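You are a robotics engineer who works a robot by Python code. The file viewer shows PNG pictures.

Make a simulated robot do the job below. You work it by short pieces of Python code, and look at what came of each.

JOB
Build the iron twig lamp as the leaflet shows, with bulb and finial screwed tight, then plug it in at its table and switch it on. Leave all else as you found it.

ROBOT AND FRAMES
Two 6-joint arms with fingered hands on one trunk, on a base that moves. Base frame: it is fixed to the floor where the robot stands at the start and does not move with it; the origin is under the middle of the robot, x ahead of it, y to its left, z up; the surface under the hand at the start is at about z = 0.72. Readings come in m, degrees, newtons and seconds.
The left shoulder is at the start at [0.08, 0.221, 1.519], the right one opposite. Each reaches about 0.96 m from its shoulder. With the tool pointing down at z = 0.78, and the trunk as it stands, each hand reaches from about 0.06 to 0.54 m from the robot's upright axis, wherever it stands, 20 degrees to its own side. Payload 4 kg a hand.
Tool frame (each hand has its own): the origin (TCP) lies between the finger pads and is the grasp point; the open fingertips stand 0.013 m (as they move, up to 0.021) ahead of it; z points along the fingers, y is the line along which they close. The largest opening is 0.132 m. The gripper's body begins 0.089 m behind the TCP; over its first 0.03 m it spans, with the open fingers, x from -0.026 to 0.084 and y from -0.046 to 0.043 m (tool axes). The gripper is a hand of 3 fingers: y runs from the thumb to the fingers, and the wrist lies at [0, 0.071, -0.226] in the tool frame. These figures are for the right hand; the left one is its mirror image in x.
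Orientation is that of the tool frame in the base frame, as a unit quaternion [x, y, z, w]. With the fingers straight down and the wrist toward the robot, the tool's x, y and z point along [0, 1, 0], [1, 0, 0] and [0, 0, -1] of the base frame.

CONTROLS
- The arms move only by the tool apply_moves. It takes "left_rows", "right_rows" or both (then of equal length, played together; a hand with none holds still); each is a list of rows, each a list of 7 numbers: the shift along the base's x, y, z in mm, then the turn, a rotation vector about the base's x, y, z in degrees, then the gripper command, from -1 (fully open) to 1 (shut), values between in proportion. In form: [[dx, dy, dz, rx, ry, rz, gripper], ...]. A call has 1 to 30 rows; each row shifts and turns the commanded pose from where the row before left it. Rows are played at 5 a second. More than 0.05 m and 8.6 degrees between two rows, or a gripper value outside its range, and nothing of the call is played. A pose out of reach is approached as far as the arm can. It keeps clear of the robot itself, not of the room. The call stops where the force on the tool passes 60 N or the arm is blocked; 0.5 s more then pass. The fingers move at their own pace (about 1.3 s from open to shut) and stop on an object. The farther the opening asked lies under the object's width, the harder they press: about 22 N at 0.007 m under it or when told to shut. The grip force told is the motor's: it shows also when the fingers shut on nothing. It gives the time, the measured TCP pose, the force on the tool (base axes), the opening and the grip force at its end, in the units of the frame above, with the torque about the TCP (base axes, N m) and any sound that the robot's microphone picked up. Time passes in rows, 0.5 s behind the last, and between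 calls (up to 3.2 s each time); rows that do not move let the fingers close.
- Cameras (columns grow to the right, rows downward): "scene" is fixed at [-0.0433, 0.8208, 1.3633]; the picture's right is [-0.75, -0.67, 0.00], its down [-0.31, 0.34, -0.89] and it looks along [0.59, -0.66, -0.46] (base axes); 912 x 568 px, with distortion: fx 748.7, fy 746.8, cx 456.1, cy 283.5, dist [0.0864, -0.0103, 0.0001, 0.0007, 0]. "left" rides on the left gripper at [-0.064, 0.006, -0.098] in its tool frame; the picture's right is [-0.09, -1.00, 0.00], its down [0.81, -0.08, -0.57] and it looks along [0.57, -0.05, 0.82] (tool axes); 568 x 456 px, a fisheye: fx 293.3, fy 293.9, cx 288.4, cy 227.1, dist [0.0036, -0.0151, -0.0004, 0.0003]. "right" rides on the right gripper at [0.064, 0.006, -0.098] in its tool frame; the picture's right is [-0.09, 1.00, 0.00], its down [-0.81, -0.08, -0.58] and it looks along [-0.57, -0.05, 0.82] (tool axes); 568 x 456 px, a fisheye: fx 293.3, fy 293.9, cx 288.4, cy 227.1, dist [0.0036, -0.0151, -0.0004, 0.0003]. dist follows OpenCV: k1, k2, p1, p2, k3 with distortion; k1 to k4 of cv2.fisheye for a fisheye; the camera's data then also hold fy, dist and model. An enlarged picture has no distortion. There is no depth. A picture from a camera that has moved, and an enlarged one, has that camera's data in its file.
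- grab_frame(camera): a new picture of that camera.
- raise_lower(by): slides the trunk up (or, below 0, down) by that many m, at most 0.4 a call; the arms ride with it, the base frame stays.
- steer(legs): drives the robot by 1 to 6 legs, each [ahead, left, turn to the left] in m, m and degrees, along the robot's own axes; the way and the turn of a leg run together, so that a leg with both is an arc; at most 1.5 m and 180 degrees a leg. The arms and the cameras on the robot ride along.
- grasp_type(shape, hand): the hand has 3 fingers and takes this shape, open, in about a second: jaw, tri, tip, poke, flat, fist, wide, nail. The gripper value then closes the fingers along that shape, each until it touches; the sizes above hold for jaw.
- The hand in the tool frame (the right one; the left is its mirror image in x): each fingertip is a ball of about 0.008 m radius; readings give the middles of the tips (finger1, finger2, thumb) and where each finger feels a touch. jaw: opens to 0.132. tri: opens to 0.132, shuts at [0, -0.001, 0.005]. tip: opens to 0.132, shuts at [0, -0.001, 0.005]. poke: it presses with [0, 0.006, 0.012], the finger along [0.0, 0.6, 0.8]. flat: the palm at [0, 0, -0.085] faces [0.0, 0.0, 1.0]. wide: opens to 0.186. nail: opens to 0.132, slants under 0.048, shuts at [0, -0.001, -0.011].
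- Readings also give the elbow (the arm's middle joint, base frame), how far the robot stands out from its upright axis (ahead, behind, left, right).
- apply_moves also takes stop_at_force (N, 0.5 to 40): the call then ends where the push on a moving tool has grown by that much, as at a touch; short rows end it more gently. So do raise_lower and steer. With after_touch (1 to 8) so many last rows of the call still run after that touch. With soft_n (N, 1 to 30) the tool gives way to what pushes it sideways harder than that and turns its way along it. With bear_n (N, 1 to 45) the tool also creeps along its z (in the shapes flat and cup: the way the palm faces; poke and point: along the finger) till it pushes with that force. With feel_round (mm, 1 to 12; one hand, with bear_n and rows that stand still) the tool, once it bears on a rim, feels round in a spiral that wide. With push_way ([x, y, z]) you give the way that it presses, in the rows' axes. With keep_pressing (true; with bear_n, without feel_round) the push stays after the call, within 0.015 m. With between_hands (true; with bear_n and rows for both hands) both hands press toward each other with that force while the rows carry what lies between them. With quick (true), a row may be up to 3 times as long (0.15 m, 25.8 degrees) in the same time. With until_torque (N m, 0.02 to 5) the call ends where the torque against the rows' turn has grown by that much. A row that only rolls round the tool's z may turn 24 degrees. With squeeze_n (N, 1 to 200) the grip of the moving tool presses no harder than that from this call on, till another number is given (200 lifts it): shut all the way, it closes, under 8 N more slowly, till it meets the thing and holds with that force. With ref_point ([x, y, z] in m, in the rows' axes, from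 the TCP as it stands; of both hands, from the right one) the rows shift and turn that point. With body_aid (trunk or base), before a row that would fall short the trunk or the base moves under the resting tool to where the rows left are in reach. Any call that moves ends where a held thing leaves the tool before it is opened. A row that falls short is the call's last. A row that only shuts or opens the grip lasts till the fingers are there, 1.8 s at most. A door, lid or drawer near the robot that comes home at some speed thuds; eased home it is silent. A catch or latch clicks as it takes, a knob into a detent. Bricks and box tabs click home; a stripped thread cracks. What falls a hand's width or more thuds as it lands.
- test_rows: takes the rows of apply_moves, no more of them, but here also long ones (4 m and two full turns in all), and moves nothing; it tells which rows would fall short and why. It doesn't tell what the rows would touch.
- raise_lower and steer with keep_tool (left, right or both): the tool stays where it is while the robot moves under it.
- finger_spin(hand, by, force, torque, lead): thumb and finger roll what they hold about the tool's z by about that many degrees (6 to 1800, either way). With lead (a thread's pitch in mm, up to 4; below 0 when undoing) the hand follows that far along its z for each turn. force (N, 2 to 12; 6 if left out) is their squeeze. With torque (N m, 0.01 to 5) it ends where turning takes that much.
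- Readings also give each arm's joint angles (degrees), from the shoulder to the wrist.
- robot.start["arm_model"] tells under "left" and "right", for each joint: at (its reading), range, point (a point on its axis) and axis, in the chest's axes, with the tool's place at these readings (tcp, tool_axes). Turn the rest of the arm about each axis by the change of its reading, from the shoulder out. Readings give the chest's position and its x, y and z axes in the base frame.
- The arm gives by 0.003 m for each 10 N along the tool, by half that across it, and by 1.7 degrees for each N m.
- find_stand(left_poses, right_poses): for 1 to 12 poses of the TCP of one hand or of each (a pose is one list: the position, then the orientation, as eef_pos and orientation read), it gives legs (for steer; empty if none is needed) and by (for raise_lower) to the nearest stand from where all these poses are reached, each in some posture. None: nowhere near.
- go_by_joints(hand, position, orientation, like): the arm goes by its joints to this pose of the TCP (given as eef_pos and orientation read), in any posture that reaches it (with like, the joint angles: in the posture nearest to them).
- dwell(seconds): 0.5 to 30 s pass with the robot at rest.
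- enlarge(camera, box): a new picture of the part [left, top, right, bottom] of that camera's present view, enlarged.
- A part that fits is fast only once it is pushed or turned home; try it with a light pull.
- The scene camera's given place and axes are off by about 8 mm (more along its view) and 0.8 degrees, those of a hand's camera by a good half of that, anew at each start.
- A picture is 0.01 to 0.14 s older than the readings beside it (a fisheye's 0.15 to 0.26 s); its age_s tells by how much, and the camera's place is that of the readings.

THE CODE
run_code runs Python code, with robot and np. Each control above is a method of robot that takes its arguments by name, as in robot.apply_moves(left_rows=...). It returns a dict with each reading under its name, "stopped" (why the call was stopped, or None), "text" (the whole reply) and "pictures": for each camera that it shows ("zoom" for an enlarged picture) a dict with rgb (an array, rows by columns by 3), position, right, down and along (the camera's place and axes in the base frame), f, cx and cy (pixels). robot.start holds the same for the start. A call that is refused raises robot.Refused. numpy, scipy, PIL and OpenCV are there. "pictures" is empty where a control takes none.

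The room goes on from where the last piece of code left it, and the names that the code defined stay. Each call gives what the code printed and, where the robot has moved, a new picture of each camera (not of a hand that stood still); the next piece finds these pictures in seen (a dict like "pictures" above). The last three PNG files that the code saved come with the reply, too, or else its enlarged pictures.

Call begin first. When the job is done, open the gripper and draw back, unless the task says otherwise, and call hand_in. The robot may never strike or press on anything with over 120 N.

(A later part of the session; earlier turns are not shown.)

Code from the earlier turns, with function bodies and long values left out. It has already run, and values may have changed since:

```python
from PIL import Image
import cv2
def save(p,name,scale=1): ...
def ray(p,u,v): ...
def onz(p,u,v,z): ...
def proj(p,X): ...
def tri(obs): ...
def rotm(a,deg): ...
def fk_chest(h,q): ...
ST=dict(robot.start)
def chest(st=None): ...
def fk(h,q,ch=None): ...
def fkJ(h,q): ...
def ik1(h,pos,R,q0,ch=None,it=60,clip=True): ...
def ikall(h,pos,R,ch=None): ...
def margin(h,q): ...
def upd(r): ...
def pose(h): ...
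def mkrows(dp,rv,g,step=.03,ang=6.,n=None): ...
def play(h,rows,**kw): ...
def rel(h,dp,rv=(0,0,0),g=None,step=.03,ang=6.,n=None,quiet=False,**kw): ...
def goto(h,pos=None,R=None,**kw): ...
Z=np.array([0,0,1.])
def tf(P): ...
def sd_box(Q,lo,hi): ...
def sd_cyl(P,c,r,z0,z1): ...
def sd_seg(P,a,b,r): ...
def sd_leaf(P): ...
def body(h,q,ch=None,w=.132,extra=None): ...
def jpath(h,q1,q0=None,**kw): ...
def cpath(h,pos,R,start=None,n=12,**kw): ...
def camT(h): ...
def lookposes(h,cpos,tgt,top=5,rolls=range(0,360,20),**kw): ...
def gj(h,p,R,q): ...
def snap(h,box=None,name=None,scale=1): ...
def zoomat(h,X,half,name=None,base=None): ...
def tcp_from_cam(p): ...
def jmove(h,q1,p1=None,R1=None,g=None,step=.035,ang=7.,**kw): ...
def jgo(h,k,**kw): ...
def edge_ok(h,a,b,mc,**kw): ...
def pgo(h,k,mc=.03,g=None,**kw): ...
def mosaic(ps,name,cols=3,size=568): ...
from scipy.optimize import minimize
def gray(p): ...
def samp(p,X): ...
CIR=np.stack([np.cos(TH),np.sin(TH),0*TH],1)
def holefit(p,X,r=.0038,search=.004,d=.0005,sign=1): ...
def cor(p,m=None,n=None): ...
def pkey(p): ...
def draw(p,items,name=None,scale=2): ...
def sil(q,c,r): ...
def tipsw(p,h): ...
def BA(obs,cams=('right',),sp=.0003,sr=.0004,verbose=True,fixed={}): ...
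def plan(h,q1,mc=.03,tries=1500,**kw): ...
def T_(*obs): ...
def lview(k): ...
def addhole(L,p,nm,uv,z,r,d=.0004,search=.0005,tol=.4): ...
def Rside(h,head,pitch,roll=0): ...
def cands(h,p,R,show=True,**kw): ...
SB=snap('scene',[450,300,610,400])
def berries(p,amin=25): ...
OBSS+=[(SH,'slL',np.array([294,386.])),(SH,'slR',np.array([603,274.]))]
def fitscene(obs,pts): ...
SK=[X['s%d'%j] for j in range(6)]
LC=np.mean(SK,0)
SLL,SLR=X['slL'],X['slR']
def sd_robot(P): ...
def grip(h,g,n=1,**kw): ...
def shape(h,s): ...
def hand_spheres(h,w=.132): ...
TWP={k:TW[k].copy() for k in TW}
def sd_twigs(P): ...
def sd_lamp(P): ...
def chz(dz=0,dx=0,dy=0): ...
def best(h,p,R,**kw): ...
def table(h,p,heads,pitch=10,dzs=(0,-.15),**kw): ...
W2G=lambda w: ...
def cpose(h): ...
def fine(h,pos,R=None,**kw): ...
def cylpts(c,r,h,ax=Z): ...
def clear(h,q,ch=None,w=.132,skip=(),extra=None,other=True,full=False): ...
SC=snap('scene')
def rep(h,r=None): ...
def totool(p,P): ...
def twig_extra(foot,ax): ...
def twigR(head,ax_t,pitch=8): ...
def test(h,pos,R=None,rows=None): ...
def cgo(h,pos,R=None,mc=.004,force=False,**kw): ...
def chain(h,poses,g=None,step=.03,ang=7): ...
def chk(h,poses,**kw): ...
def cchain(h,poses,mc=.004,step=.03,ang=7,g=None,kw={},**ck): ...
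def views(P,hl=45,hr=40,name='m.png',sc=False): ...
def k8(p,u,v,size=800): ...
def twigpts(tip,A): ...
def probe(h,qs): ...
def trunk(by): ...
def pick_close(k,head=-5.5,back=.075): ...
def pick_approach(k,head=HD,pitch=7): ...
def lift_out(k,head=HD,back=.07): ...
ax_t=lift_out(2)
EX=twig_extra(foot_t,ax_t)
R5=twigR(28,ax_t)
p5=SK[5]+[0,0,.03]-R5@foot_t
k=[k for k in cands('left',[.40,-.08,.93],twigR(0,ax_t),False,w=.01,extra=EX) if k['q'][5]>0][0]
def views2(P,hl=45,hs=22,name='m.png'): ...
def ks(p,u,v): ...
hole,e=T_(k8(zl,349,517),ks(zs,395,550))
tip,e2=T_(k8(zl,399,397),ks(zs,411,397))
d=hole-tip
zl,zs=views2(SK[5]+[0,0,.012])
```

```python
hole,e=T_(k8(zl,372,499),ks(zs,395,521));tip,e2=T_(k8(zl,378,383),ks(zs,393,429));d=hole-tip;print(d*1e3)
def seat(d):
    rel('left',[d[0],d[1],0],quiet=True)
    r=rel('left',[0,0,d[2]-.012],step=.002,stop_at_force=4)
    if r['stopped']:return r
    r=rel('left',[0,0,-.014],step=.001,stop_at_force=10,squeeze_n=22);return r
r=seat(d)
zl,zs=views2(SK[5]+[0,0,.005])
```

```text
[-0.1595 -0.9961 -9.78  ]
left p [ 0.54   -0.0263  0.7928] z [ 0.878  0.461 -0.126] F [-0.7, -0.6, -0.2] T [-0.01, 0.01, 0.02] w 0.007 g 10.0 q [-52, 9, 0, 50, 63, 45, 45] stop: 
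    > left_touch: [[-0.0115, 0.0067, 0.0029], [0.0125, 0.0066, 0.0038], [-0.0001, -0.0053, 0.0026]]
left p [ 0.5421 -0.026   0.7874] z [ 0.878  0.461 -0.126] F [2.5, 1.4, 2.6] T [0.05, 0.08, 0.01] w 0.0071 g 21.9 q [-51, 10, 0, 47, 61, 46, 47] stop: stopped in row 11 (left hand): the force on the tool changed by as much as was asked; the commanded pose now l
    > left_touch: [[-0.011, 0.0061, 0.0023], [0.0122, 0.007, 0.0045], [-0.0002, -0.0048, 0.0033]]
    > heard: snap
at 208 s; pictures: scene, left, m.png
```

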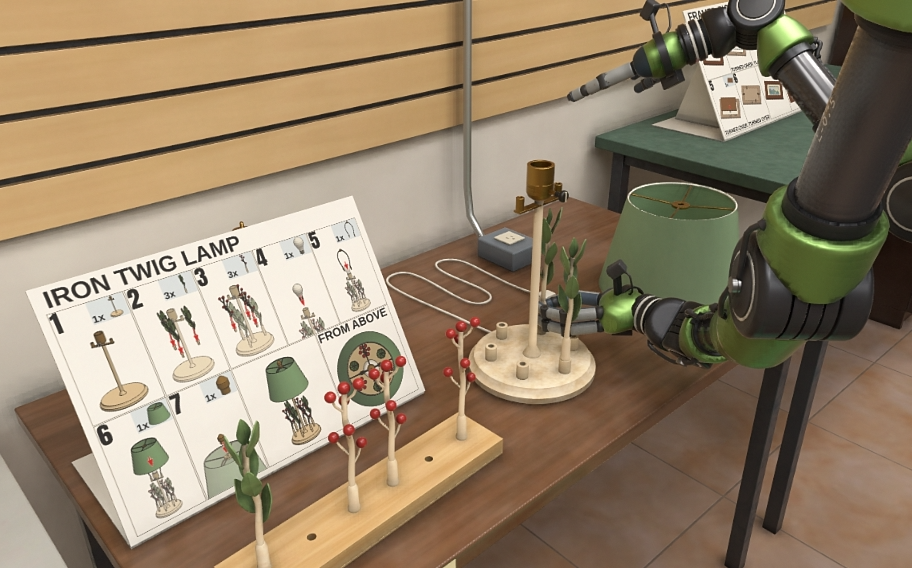

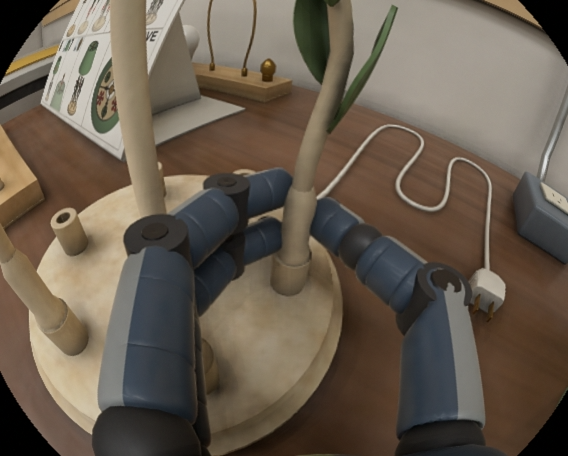

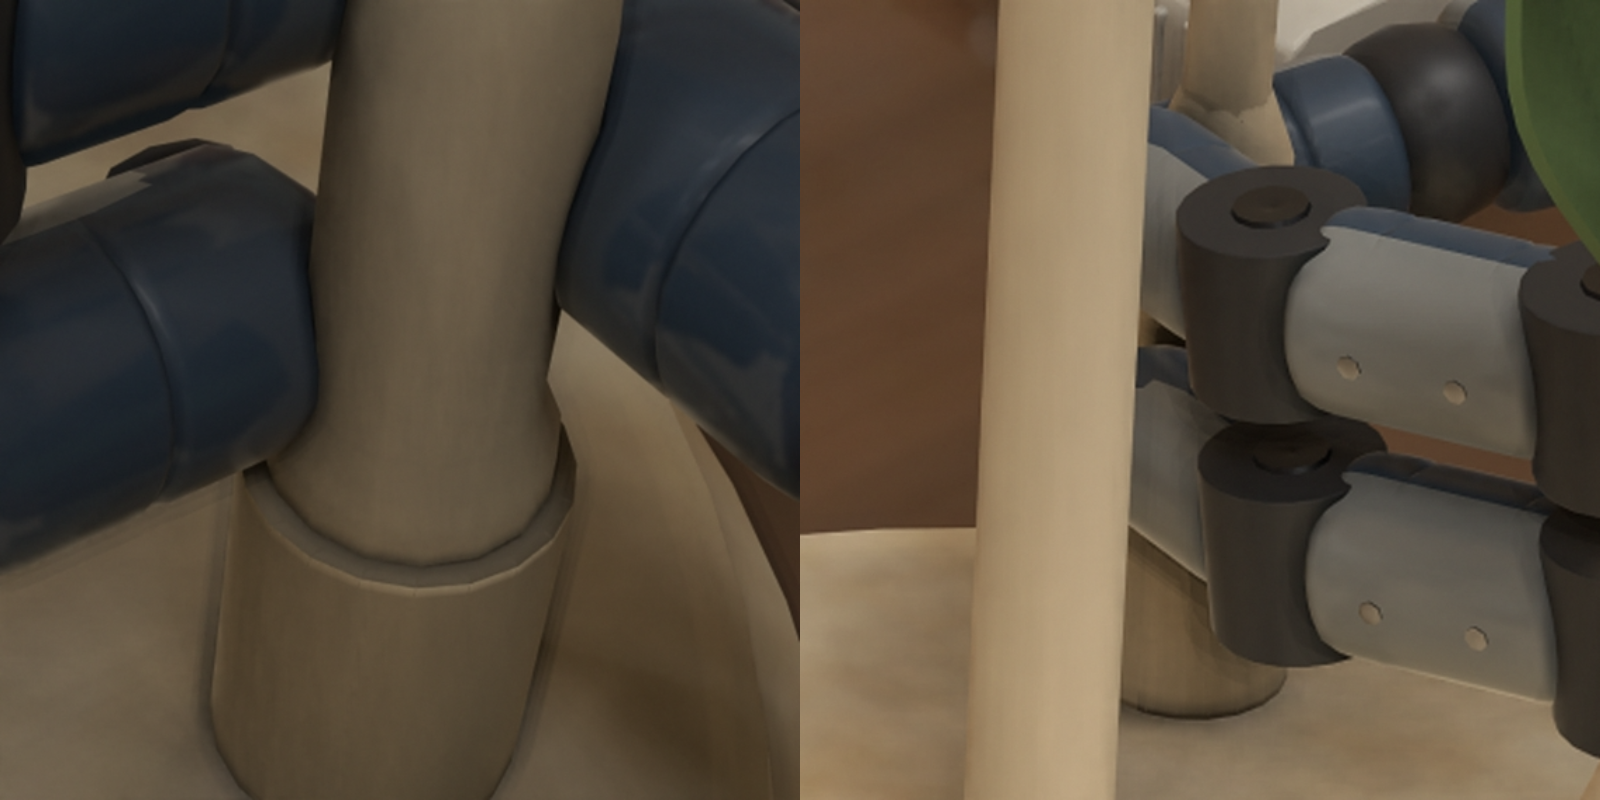

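```python
def release(head,back=.05,w=.03,up=.004,side=0.):
    hv=np.array([np.cos(np.radians(head)),np.sin(np.radians(head)),0])
    r=rel('left',[0,0,.004],step=.0005,stop_at_force=4)
    print('PULL', 'held' if r['stopped'] else 'NOT STOPPED')
    grip('left',W2G(w));rel('left',[0,0,up],quiet=True)
    rel('left',-back*hv+side*np.cross(Z,hv)+[0,0,.004],step=.01,stop_at_force=4)
release(28,.03);TWP[2]=SK[5].copy()
cchain('left',[([.45,-.085,.84],twigR(25,ax_t)),([.40,-.08,.93],twigR(0,ax_t))],mc=.003)
def Rdown(psi,tilt=0):
    y=np.array([np.cos(np.radians(psi)),np.sin(np.radians(psi)),0]);z=-Z;R=np.stack([np.cross(y,z),y,z],1)
    return rotm(R[:,0],tilt)@R
for psi in range(0,360,20):
    o=cands('right',np.r_[LC[:2],1.03],Rdown(psi),False,other=False,w=.045,skip=('lamp',))
    print(psi,[(k['q'].round().astype(int).tolist(),k['m']) for k in o])
for hd in range(-10,120,15):
    o=cands('right',np.r_[LC[:2],1.03],Rside('right',hd,10),False,other=False,w=.045,skip=('lamp',))
    print('side',hd,[(k['q'].round().astype(int).tolist(),k['m']) for k in o])
```

```text
left p [ 0.5421 -0.0259  0.7876] z [ 0.878  0.461 -0.126] F [3.3, 0.9, 0.3] T [-0.01, 0.03, -0.01] w 0.0071 g 21.9 q [-51, 10, 0, 48, 62, 45, 47] stop: stopped in row 5 (left hand): the force on the tool changed by as much as was asked; the commanded pose now li
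    > left_touch: [[-0.0109, 0.0061, 0.0033], [0.012, 0.0073, 0.0039], [-0.0003, -0.0049, 0.0034]]
PULL held
left p [ 0.5151 -0.0401  0.7949] z [ 0.878  0.461 -0.126] F [0.1, 0.1, 0.2] T [-0.02, -0.02, 0.04] w 0.0295 g 0.1 q [-56, 8, 0, 52, 67, 48, 42] stop: 
  check [((0.01, 'lamp'), [-67.0, 3.0, 0.0, 66.0, 81.0, 53.0, 27.0]), ((0.052, 'self'), [-67.0, -19.0, 0.0, 103.0, 90.0, 26.0, 7.0])]
left p [ 0.3972 -0.0789  0.9313] z [ 0.993  0.003 -0.12 ] F [0.7, -0.2, 0.1] T [0.0, -0.01, 0.02] w 0.0296 g 0.2 q [-68, -19, 0, 104, 90, 28, 7] stop: 
0 []
20 []
40 []
60 []
80 []
100 []
120 []
140 [([-38, 26, 0, 102, 138, 111, 56], 4), ([-38, 26, 0, 102, -42, -111, -124], 4)]
160 [([-37, 23, 0, 107, 147, 103, 41], 12), ([-37, 23, 0, 107, -33, -103, -139], 12)]
180 [([-35, 21, 0, 110, 158, 96, 26], 6), ([-35, 21, 0, 110, -22, -96, -154], 18)]
200 [([-32, 19, 0, 112, -8, -92, -171], 1)]
220 [([-29, 19, 0, 112, 7, -92, 171], 1)]
240 [([-26, 21, 0, 110, 21, -96, 155], 17), ([-26, 21, 0, 110, -159, 96, -25], 5)]
260 [([-24, 23, 0, 107, 33, -102, 139], 13), ([-23, 23, 0, 107, -147, 102, -41], 13)]
280 [([-22, 26, 0, 102, 42, -111, 124], 4), ([-22, 26, 0, 102, -138, 111, -56], 4)]
300 []
320 []
340 []
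side -10 [([-47, -11, 0, 115, -38, -27, 133], 32), ([-47, -11, 0, 115, 142, 27, -47], 22)]
side 5 [([-36, -15, 0, 119, 23, -23, 74], 28), ([-36, -15, 0, 119, -157, 23, -106], 7)]
side 20 [([-24, -15, 0, 119, 62, -42, 37], 28), ([-24, -15, 0, 119, -118, 42, -143], 28)]
side 35 [([-13, -11, 0, 115, 74, -65, 26], 32), ([-13, -11, 0, 115, -106, 65, -154], 18)]
side 50 [([-7, -4, 0, 108, 81, -86, 22], 29), ([-7, -4, 0, 108, -99, 86, -158], 14)]
side 65 [([-3, 5, 0, 98, 85, -103, 18], 12), ([-3, 5, 0, 98, -95, 103, -162], 10)]
side 80 []
side 95 []
side 110 []
at 216 s; pictures: scene, left
```

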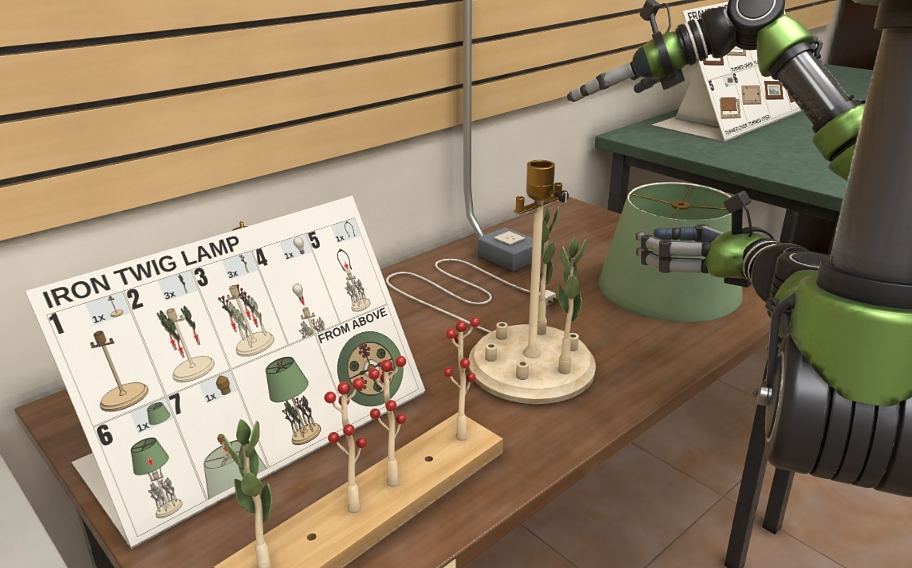

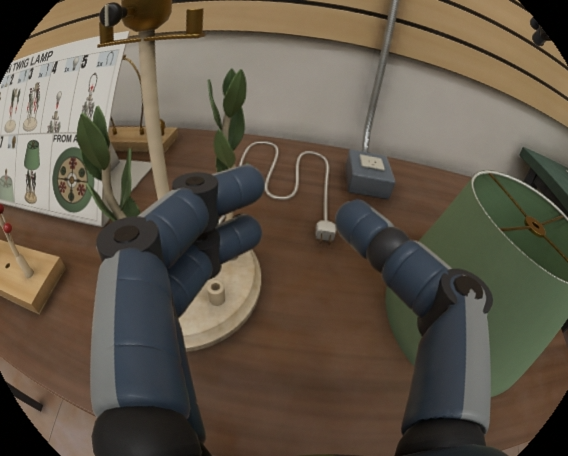

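```python
def flipto(h,p,R,sign,**kw):
    k=[k for k in cands(h,p,R,False,**kw) if k['q'][5]*sign>0][0]
    c=jpath(h,k['q'],**kw);print(k['q'].round(),c);assert c[0]>.02
    gj(h,k['p'],k['R'],k['q']);assert ST[h+'_joint angles'][5]*sign>0
flipto('left',[.39,-.07,.94],Rside('left',-22,7),-1,w=.03)
BACK=[([.42,.12,.82],Rside('left',-32,7)),([.405,.2,.81],Rside('left',-27,7)),([.405,.32,.80],Rside('left',-8,7))]
cchain('left',[([.378,.02,.87],Rside('left',-22,7)),([.392,.07,.84],Rside('left',-28,7))]+BACK+[([.42,.45,.79],Rside('left',-2,7))],mc=.002)
trunk(.03)
k=[k for k in cands('right',np.r_[LC[:2],1.10],Rdown(232)) if k['q'][5]<0][0]
for psi in (232,282):print(cpath('right',np.r_[LC[:2],1.035],Rdown(psi),start=k['q'],w=.07,skip=('lamp',)))
```

```text
[-47. -28.   0. 111.  96. -15.  -3.] (0.049, 'self')
left p [ 0.3903 -0.0704  0.9385] z [ 0.92  -0.374 -0.12 ] F [-0.4, -0.1, 0.5] T [-0.01, -0.04, -0.02] w 0.0296 g 0.1 q [-48, -28, 0, 111, 97, -14, -4] stop: 
  check [((0.026, 'twigs'), [-23.0, -33.0, 0.0, 100.0, 108.0, -41.0, -24.0]), ((0.023, 'twigs'), [6.0, -28.0, 0.0, 92.0, 92.0, -74.0, -20.0]), ((0.029, 'twigs'), [22.0, -19.0, 0.0, 83.0, 83.0, -92.0, -22.0]), ((0.022, 'twigs'), [42.0, -17.0, 0.0, 79.0, 76.0, -104.0, -25.0]), ((0.015, 'twigs'), [60.0, -13.0, 0.0, 75.0, 76.0, -103.0, -26.0]), ((0.02, 'twigs'), [68.0, 3.0, 0.0, 56.0, 74.0, -105.0, -29.0])]
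left hand would fall short: row 8 (row 8: the arm would meet the robot's body; short by 0.01 m and 1.0 degrees; another posture of the arm reaches the last pose; with body_aid the robot looks for a place from which the rows are in reach)
left fingertips at the last pose, as now bent (base frame): [[0.427, 0.473, 0.803], [0.424, 0.473, 0.779], [0.423, 0.426, 0.791]]
Traceback (most recent call last):
  File "code64", line 8, in <module>
    cchain('left',[([.378,.02,.87],Rside('left',-22,7)),([.392,.07,.84],Rside('left',-28,7))]+BACK+[([.42,.45,.79],Rside('left',-2,7))],mc=.002)
    ~~~~~~^^^^^^^^^^^^^^^^^^^^^^^^^^^^^^^^^^^^^^^^^^^^^^^^^^^^^^^^^^^^^^^^^^^^^^^^^^^^^^^^^^^^^^^^^^^^^^^^^^^^^^^^^^^^^^^^^^^^^^^^^^^^^^^^^^^^^^
  File "code39", line 7, in cchain
    if not test(h,poses[-1][0],None,rows[:30]):raise Exception('reach')
                                               ^^^^^^^^^^^^^^^^^^^^^^^^
Exception: reach
at 217 s; pictures: scene, left
```

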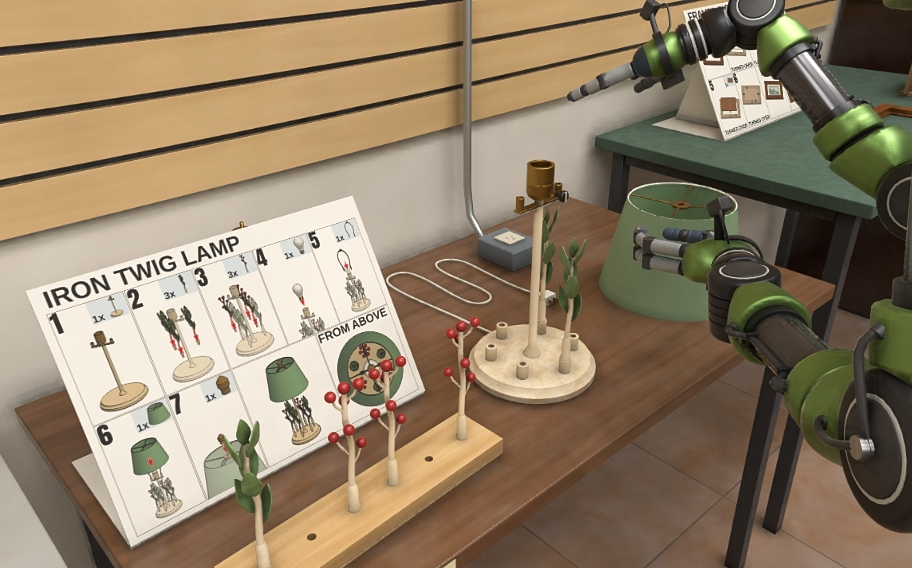

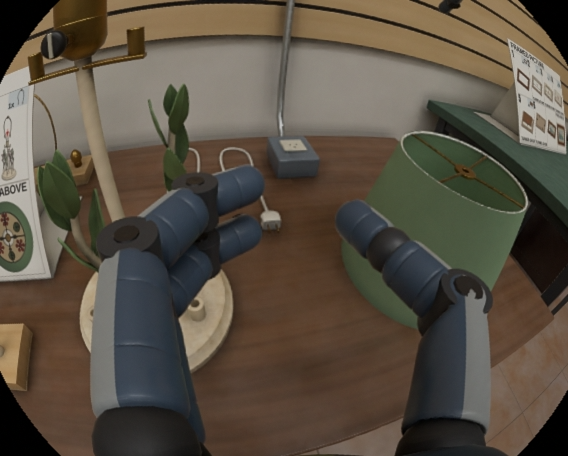

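```python
cchain('left',[([.378,.02,.87],Rside('left',-22,7)),([.395,.05,.84],Rside('left',-24,7))]+BACK+[([.42,.45,.79],Rside('left',-2,7))],mc=.002)
trunk(.03)
k=[k for k in cands('right',np.r_[LC[:2],1.10],Rdown(232)) if k['q'][5]<0][0]
for psi in (232,282):print(cpath('right',np.r_[LC[:2],1.035],Rdown(psi),start=k['q'],w=.07,skip=('lamp',)))
```

```text
check [((0.026, 'twigs'), [-23.0, -33.0, 0.0, 100.0, 108.0, -41.0, -24.0]), ((0.017, 'twigs'), [-6.0, -29.0, 0.0, 93.0, 100.0, -59.0, -22.0]), ((0.019, 'twigs'), [22.0, -19.0, 0.0, 83.0, 83.0, -92.0, -22.0]), ((0.022, 'twigs'), [42.0, -17.0, 0.0, 79.0, 76.0, -104.0, -25.0]), ((0.015, 'twigs'), [60.0, -13.0, 0.0, 75.0, 76.0, -103.0, -26.0]), ((0.02, 'twigs'), [68.0, 3.0, 0.0, 56.0, 74.0, -105.0, -29.0])]
left p [0.42   0.4509 0.7929] z [ 0.992 -0.034 -0.123] F [-0.1, 0.6, 0.0] T [0.0, 0.01, -0.01] w 0.0296 g 0.2 q [69, 2, 0, 58, 74, -106, -29] stop: 
left True [  69.    7.    0.   45.   73. -103.  -36.] {'table': 0.052, 'twigs': 0.022, 'stand': 0.041}
right True [ 13.  -2.   0. 124.  45. -72.  70.] {}
[0.0016, 0.0013, 1.4259] None
   [ -26.   24.    0.  114.   16. -100.  163.] (0.064, 'lamp') 9 92
   [ -26.   24.    0.  114. -164.  100.  -17.] (0.064, 'lamp') 0 209
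{'ok': True, 'clear': (0.065, 'twigs'), 'margin': np.float64(9.4), 'jump': 1, 'q': array([-26.4,  17.8,   0. , 109.9,  16.2, -90.6, 160.1])}
{'ok': True, 'clear': (0.063, 'twigs'), 'margin': np.float64(5.3), 'jump': 4, 'q': array([ -22. ,   24.1,    0. ,  100. ,   42.3, -109.7,  120.1])}
at 223 s; pictures: scene, left
```

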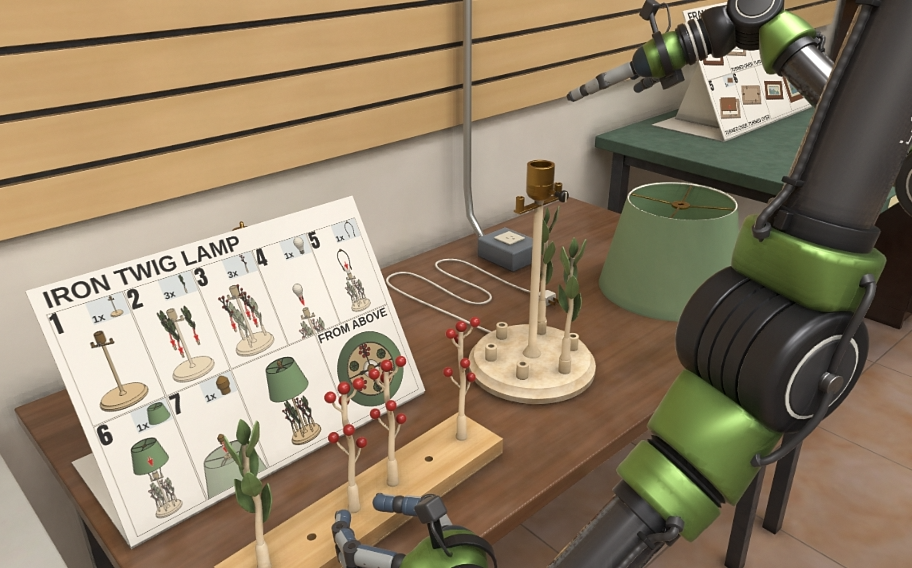

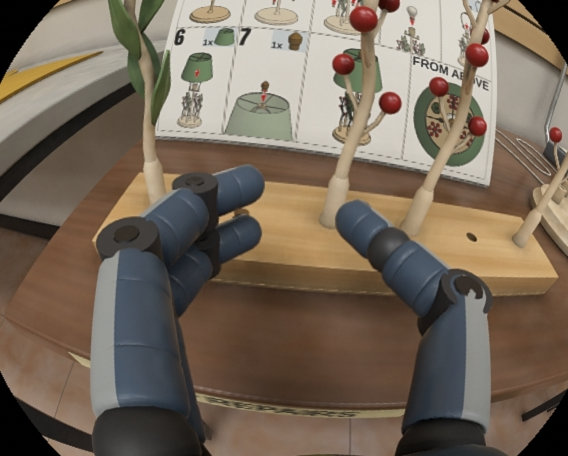

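```python
k=[k for k in cands('right',np.r_[LC[:2],1.10],Rdown(228),False) if k['q'][5]<0][0]
pgo('right',k);grip('right',W2G(.075))
Rd=Rdown(228)
fine('right',np.r_[LC[:2],1.034]-.001*Rd[:,1],Rd,stop_at_force=4)
z=snap('right',[160,100,420,360]);q=cor(z);draw(z,[(q,cylpts(np.r_[LC[:2],1.044],.021,-.035),(0,255,0))],'z0.png',1.3);
```

```text
path 1 mc 0.03
right p [0.5164 0.033  1.0994] z [-0.001  0.003 -1.   ] F [-0.3, 0.8, 0.3] T [0.0, 0.01, 0.02] w 0.132 g 0.2 q [-27, 23, 0, 116, 14, -100, 166] stop: 
right p [0.5182 0.0356 1.0346] z [-0.002  0.001 -1.   ] F [0.1, 0.1, 0.3] T [-0.01, 0.06, -0.02] w 0.0745 g 0.1 q [-27, 17, 0, 111, 13, -90, 164] stop:
at 232 s; pictures: scene, right, z0.png
```

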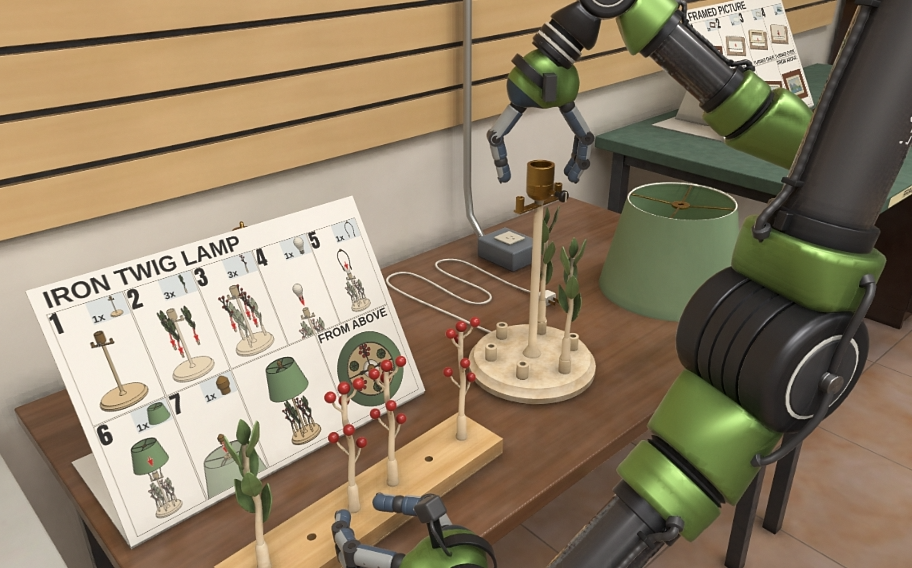

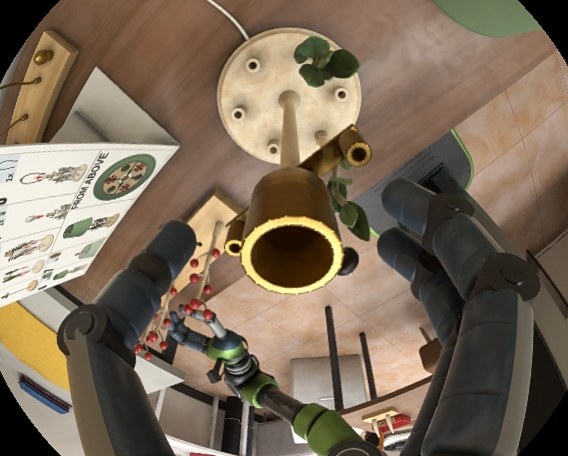

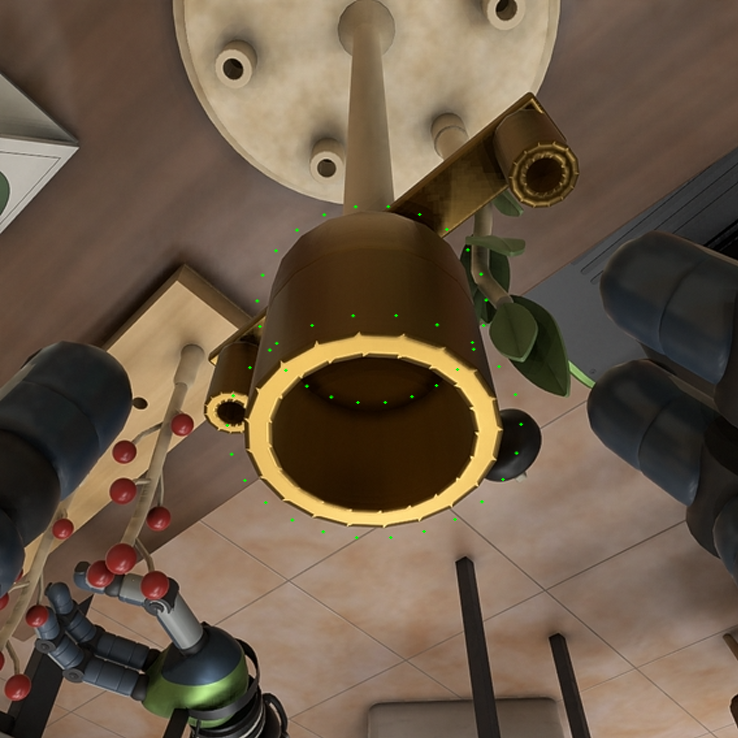

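```python
grip('right',W2G(.045));grip('right',1,squeeze_n=200);grip('right',1,3);rep('right')
for i in range(3):
    r=rel('right',[0,0,.003],step=.001,stop_at_force=25);grip('right',1,3);print(ST['right_contact_force'])
zoomat('scene',LC-[0,0,.03],75,'z0.png',cor(SC));
```

```text
right p [0.5195 0.0338 1.0338] z [-0.004  0.001 -1.   ] F [1.6, 0.4, -1.3] T [-0.07, 0.04, -0.1] w 0.0307 g 22.1 q [-27, 17, 0, 111, 13, -90, 164] stop: 
    > right_touch: [[0.0102, 0.0179, 0.0048], [-0.0099, 0.0193, 0.0056], [-0.0023, -0.0167, 0.0031]]
right p [0.5194 0.0336 1.0343] z [-0.004  0.001 -1.   ] F [1.0, 2.5, -8.8] T [-0.04, 0.03, -0.1] w 0.0304 g 22.0 q [-27, 17, 0, 111, 13, -90, 164] stop: 
    > right_touch: [[0.0099, 0.0183, 0.0049], [-0.0096, 0.0191, 0.005], [-0.0023, -0.0162, 0.0028]]
[1.0, 1.2, -9.6]
right p [0.5208 0.0334 1.036 ] z [-0.004  0.001 -1.   ] F [0.8, -0.4, -14.6] T [-0.04, 0.02, -0.13] w 0.0297 g 21.6 q [-27, 17, 0, 112, 13, -90, 164] stop: 
    > right_touch: [[0.0086, 0.0176, 0.0051], [-0.0106, 0.0191, 0.0057], [-0.002, -0.0158, 0.0027]]
[1.4, -0.5, -15.9]
right p [0.5215 0.0337 1.0389] z [-0.003  0.003 -1.   ] F [3.1, -2.2, -17.0] T [-0.02, -0.02, -0.12] w 0.0295 g 21.6 q [-27, 17, 0, 112, 13, -91, 164] stop: 
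    > right_touch: [[0.0084, 0.0184, 0.0048], [-0.01, 0.0185, 0.0043], [-0.003, -0.0155, 0.0035]]
[2.3, -2.2, -15.5]
at 241 s; pictures: scene, right, z0.png
```

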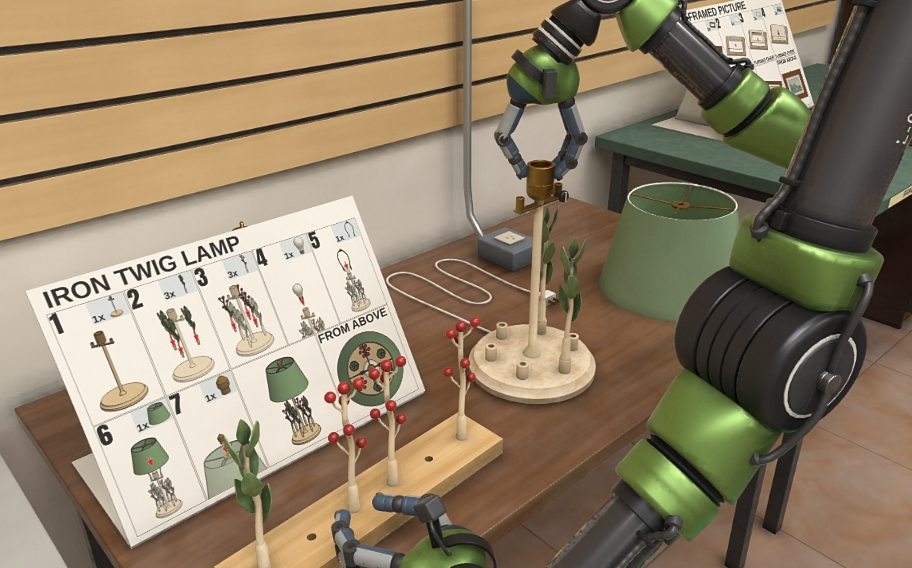

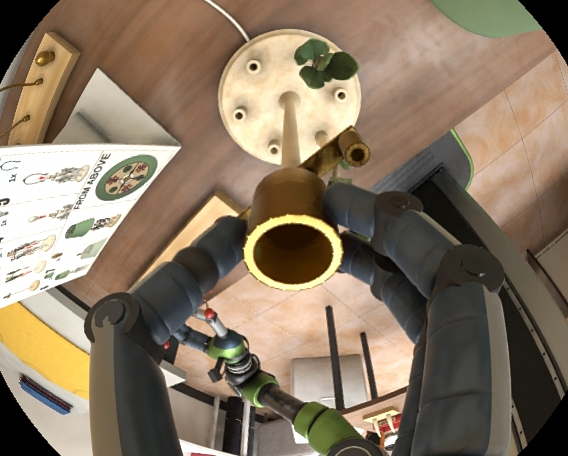

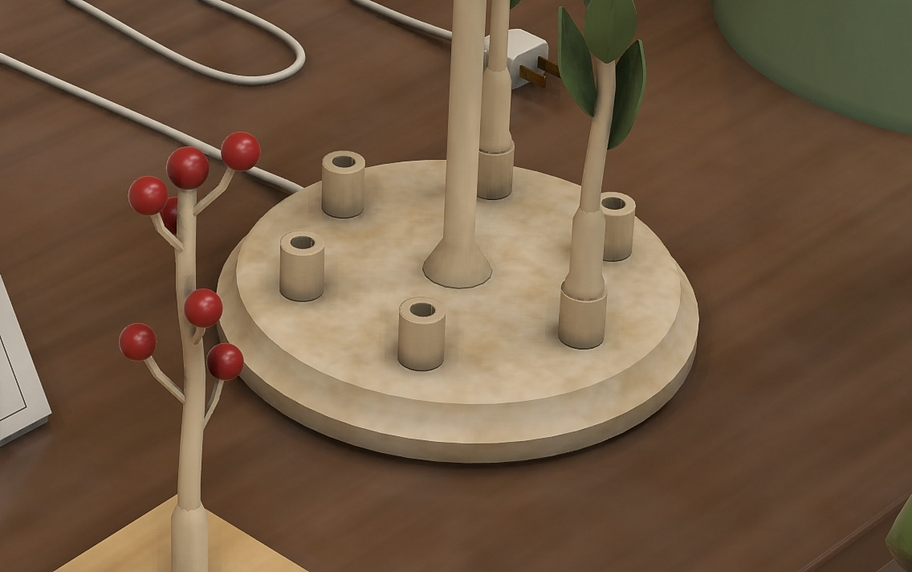

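```python
def lampshift(js=(0,1,2,4)):
    p=snap('scene',[450,300,610,400]);out=[]
    for j in js:
        u,s,r,c=holefit(cor(p),SK[j],r=.0045,search=.004);out.append((j,(u-proj(cor(p),SK[j])[0]).round(1).tolist(),round(s,2)))
    print(out, 'px per mm up',(proj(cor(p),SK[0]+[0,0,.001])-proj(cor(p),SK[0]))[0]);return p
p=lampshift();print([ (n,(u-proj(cor(SB),SK[int(n[1])])[0]).round(1)) for q,n,u in OBSS[:6]])
```

```text
[(0, [0.2, -0.1], np.float64(1.09)), (1, [0.1, -0.0], np.float64(1.12)), (2, [0.3, 0.1], np.float64(1.09)), (4, [0.1, 0.2], np.float64(1.14))] px per mm up [ 0.0746 -3.1527]
[('s0', array([ 0.1, -0.2])), ('s1', array([ 0. , -0.2])), ('s2', array([ 0.2, -0. ])), ('s3', array([-0.1,  0.2])), ('s4', array([-0.1,  0.2])), ('s5', array([0., 0.]))]
at 241 s; pictures: 355_zoom.png
```

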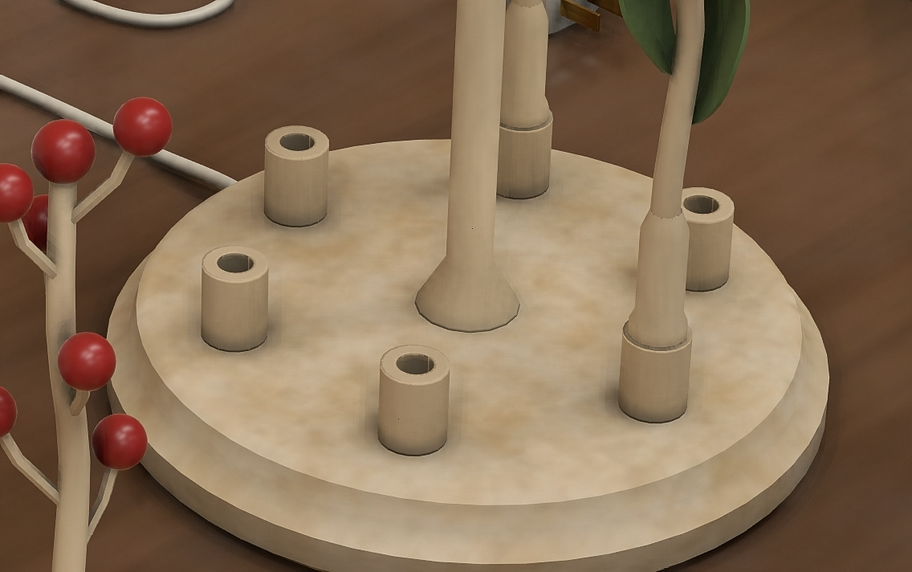

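```python
rel('right',[-.0015,.001,-.0025],step=.001);grip('right',1,3);print(ST['right_contact_force'],ST['right_torque'])
r=rel('right',[0,0,0],[0,0,8],ang=1.);grip('right',1,3);print(ST['right_contact_force'],ST['right_torque'])
p=lampshift()
```

```text
right p [0.5186 0.0347 1.0399] z [ 0.001  0.002 -1.   ] F [3.5, -2.9, -11.6] T [-0.02, -0.06, -0.09] w 0.028 g 22.2 q [-28, 17, 0, 112, 13, -91, 164] stop: 
    > right_touch: [[0.0084, 0.0184, 0.0054], [-0.0102, 0.0191, 0.0053], [-0.0016, -0.0161, 0.0037]]
[3.7, -2.6, -11.7] [-0.03, -0.05, -0.07]
right p [0.5178 0.0362 1.0407] z [ 0.001 -0.002 -1.   ] F [-0.7, 5.3, -10.5] T [-0.05, 0.03, -0.12] w 0.0276 g 21.2 q [-27, 18, 0, 111, 18, -93, 158] stop: 
    > right_touch: [[0.0066, 0.0152, 0.0035], [-0.0099, 0.0182, 0.0048], [-0.0028, -0.0175, 0.0035]]
[0.2, 5.8, -9.8] [-0.02, 0.02, -0.12]
[(0, [-1.7, 4.2], np.float64(0.51)), (1, [-19.8, 2.4], np.float64(0.06)), (2, [6.0, 13.0], np.float64(0.13)), (4, [-4.5, 1.8], np.float64(0.55))] px per mm up [ 0.0746 -3.1527]
at 246 s; pictures: scene, right, 360_zoom.png
```

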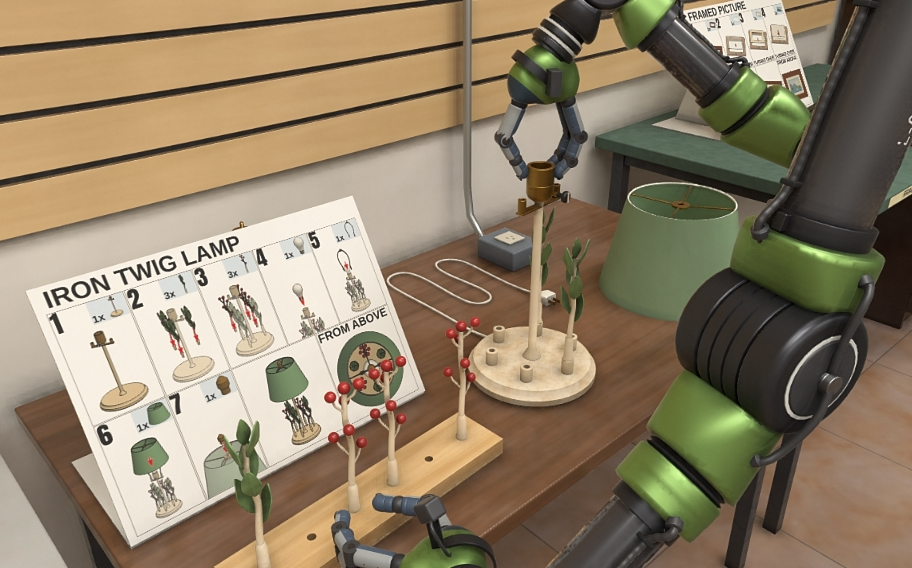

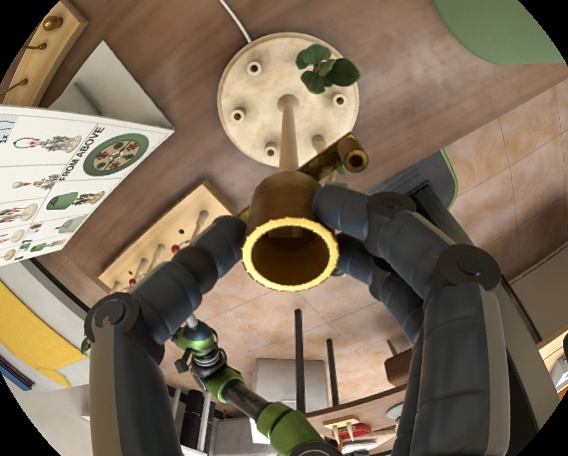

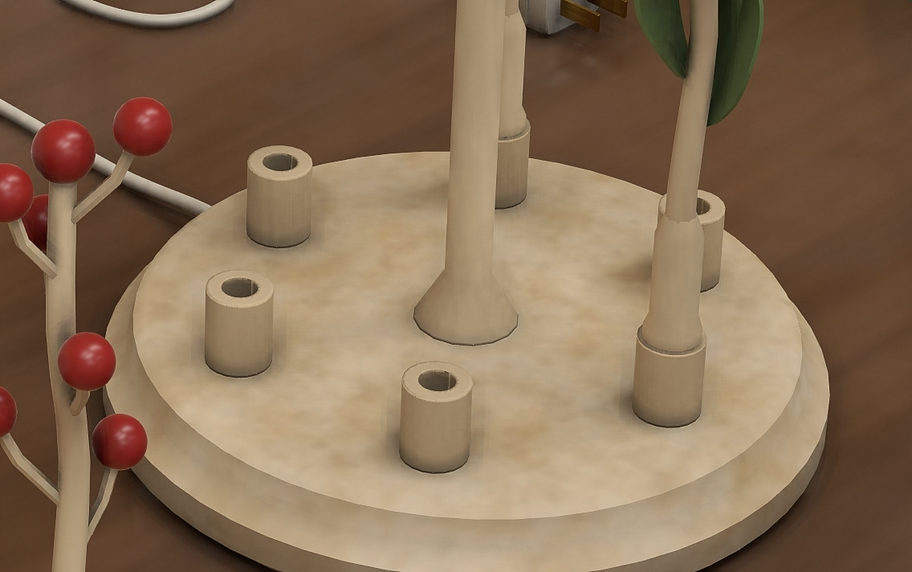

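```python
r=play('right',[[0,0,0,0,0,0,1.]]*6,soft_n=1.5);rep('right')
grip('right',W2G(.075));rep('right')
rel('right',[0,0,.06],step=.02)
def fitlamp(p,js,th0=0,c0=None,rng_=.02,dth=12):
    q=cor(p);c0=LC if c0 is None else c0
    def pts(c,th):return [np.r_[c[0]+.064*np.cos(np.radians(th+60*j)),c[1]+.064*np.sin(np.radians(th+60*j)),.7681] for j in js]
    def sc(c,th,d):
        P=np.array(pts(c,th))[:,None];a=samp(q,(P+CIR[::3]*(.0045+d)).reshape(-1,3));b=samp(q,(P+CIR[::3]*(.0045-d)).reshape(-1,3));return np.mean(np.tanh(6*(a-b)/(a+b+10)))
    gray(p);q['g']=p['g'];g=np.arange(-rng_,rng_+1e-9,.002)
    b=max((sc(c0[:2]+[x,y],th,.002),x,y,th) for x in g for y in g for th in np.arange(th0-dth,th0+dth+.1,2))
    m=minimize(lambda v:-sc(c0[:2]+v[:2]*1e-3,v[2],.0007),[b[1]*1e3,b[2]*1e3,b[3]],method='Nelder-Mead',options=dict(initial_simplex=np.array([b[1]*1e3,b[2]*1e3,b[3]])+np.vstack([np.zeros(3),np.eye(3)*.8])))
    c=c0[:2]+m.x[:2]*1e-3;print('lamp',c,'az0',round(m.x[2],2),'score',round(-m.fun,2));return c,m.x[2]
LTW={5:3,2:5}   # twig -> socket
def setlamp(c,th):
    global LC,SK,SLL,SLR,AZ
    AZ=th;LC=np.r_[c,.7681];SK=[LC+.064*np.array([np.cos(np.radians(th+60*j)),np.sin(np.radians(th+60*j)),0]) for j in range(6)]
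    v=np.array([-np.sin(np.radians(th)),np.cos(np.radians(th)),0]);SLL=np.r_[c,1.0077]+.0381*v;SLR=np.r_[c,1.0077]-.0381*v
    for k,j in LTW.items():TWP[k]=SK[j].copy()
print(fitlamp(SB,range(6),-5,rng_=.004,dth=2))
p=snap('scene',[450,300,610,400]);c,th=fitlamp(p,(0,1,2),0);setlamp(c,th)
draw(p,[(cor(p),np.vstack([s+CIR[::2]*.0045 for s in SK]),(0,255,0))],'z0.png',1);
```

```text
right p [0.518  0.0385 1.0393] z [ 0.004 -0.007 -1.   ] F [1.4, 0.5, 3.5] T [-0.07, 0.12, -0.14] w 0.028 g 22.5 q [-27, 18, 0, 111, 18, -92, 158] stop: 
    > right_touch: [[0.0072, 0.0143, 0.0041], [-0.0105, 0.0193, 0.0051], [-0.0015, -0.0162, 0.0045]]
right p [0.5157 0.0376 1.0378] z [ 0.003 -0.005 -1.   ] F [0.4, 0.6, 0.1] T [0.02, -0.02, 0.04] w 0.0749 g 0.0 q [-27, 18, 0, 111, 18, -92, 158] stop: 
right p [0.5168 0.0373 1.0954] z [ 0.003 -0.005 -1.   ] F [-0.1, -0.5, -1.6] T [0.01, -0.03, 0.01] w 0.075 g 0.1 q [-27, 23, 0, 114, 18, -101, 160] stop: 
lamp [0.5178 0.0338] az0 -5.67 score 0.98
(array([0.5178, 0.0338]), np.float64(-5.66917490894679))
lamp [0.5138 0.0395] az0 -0.22 score 0.96
at 250 s; pictures: scene, right, z0.png
```

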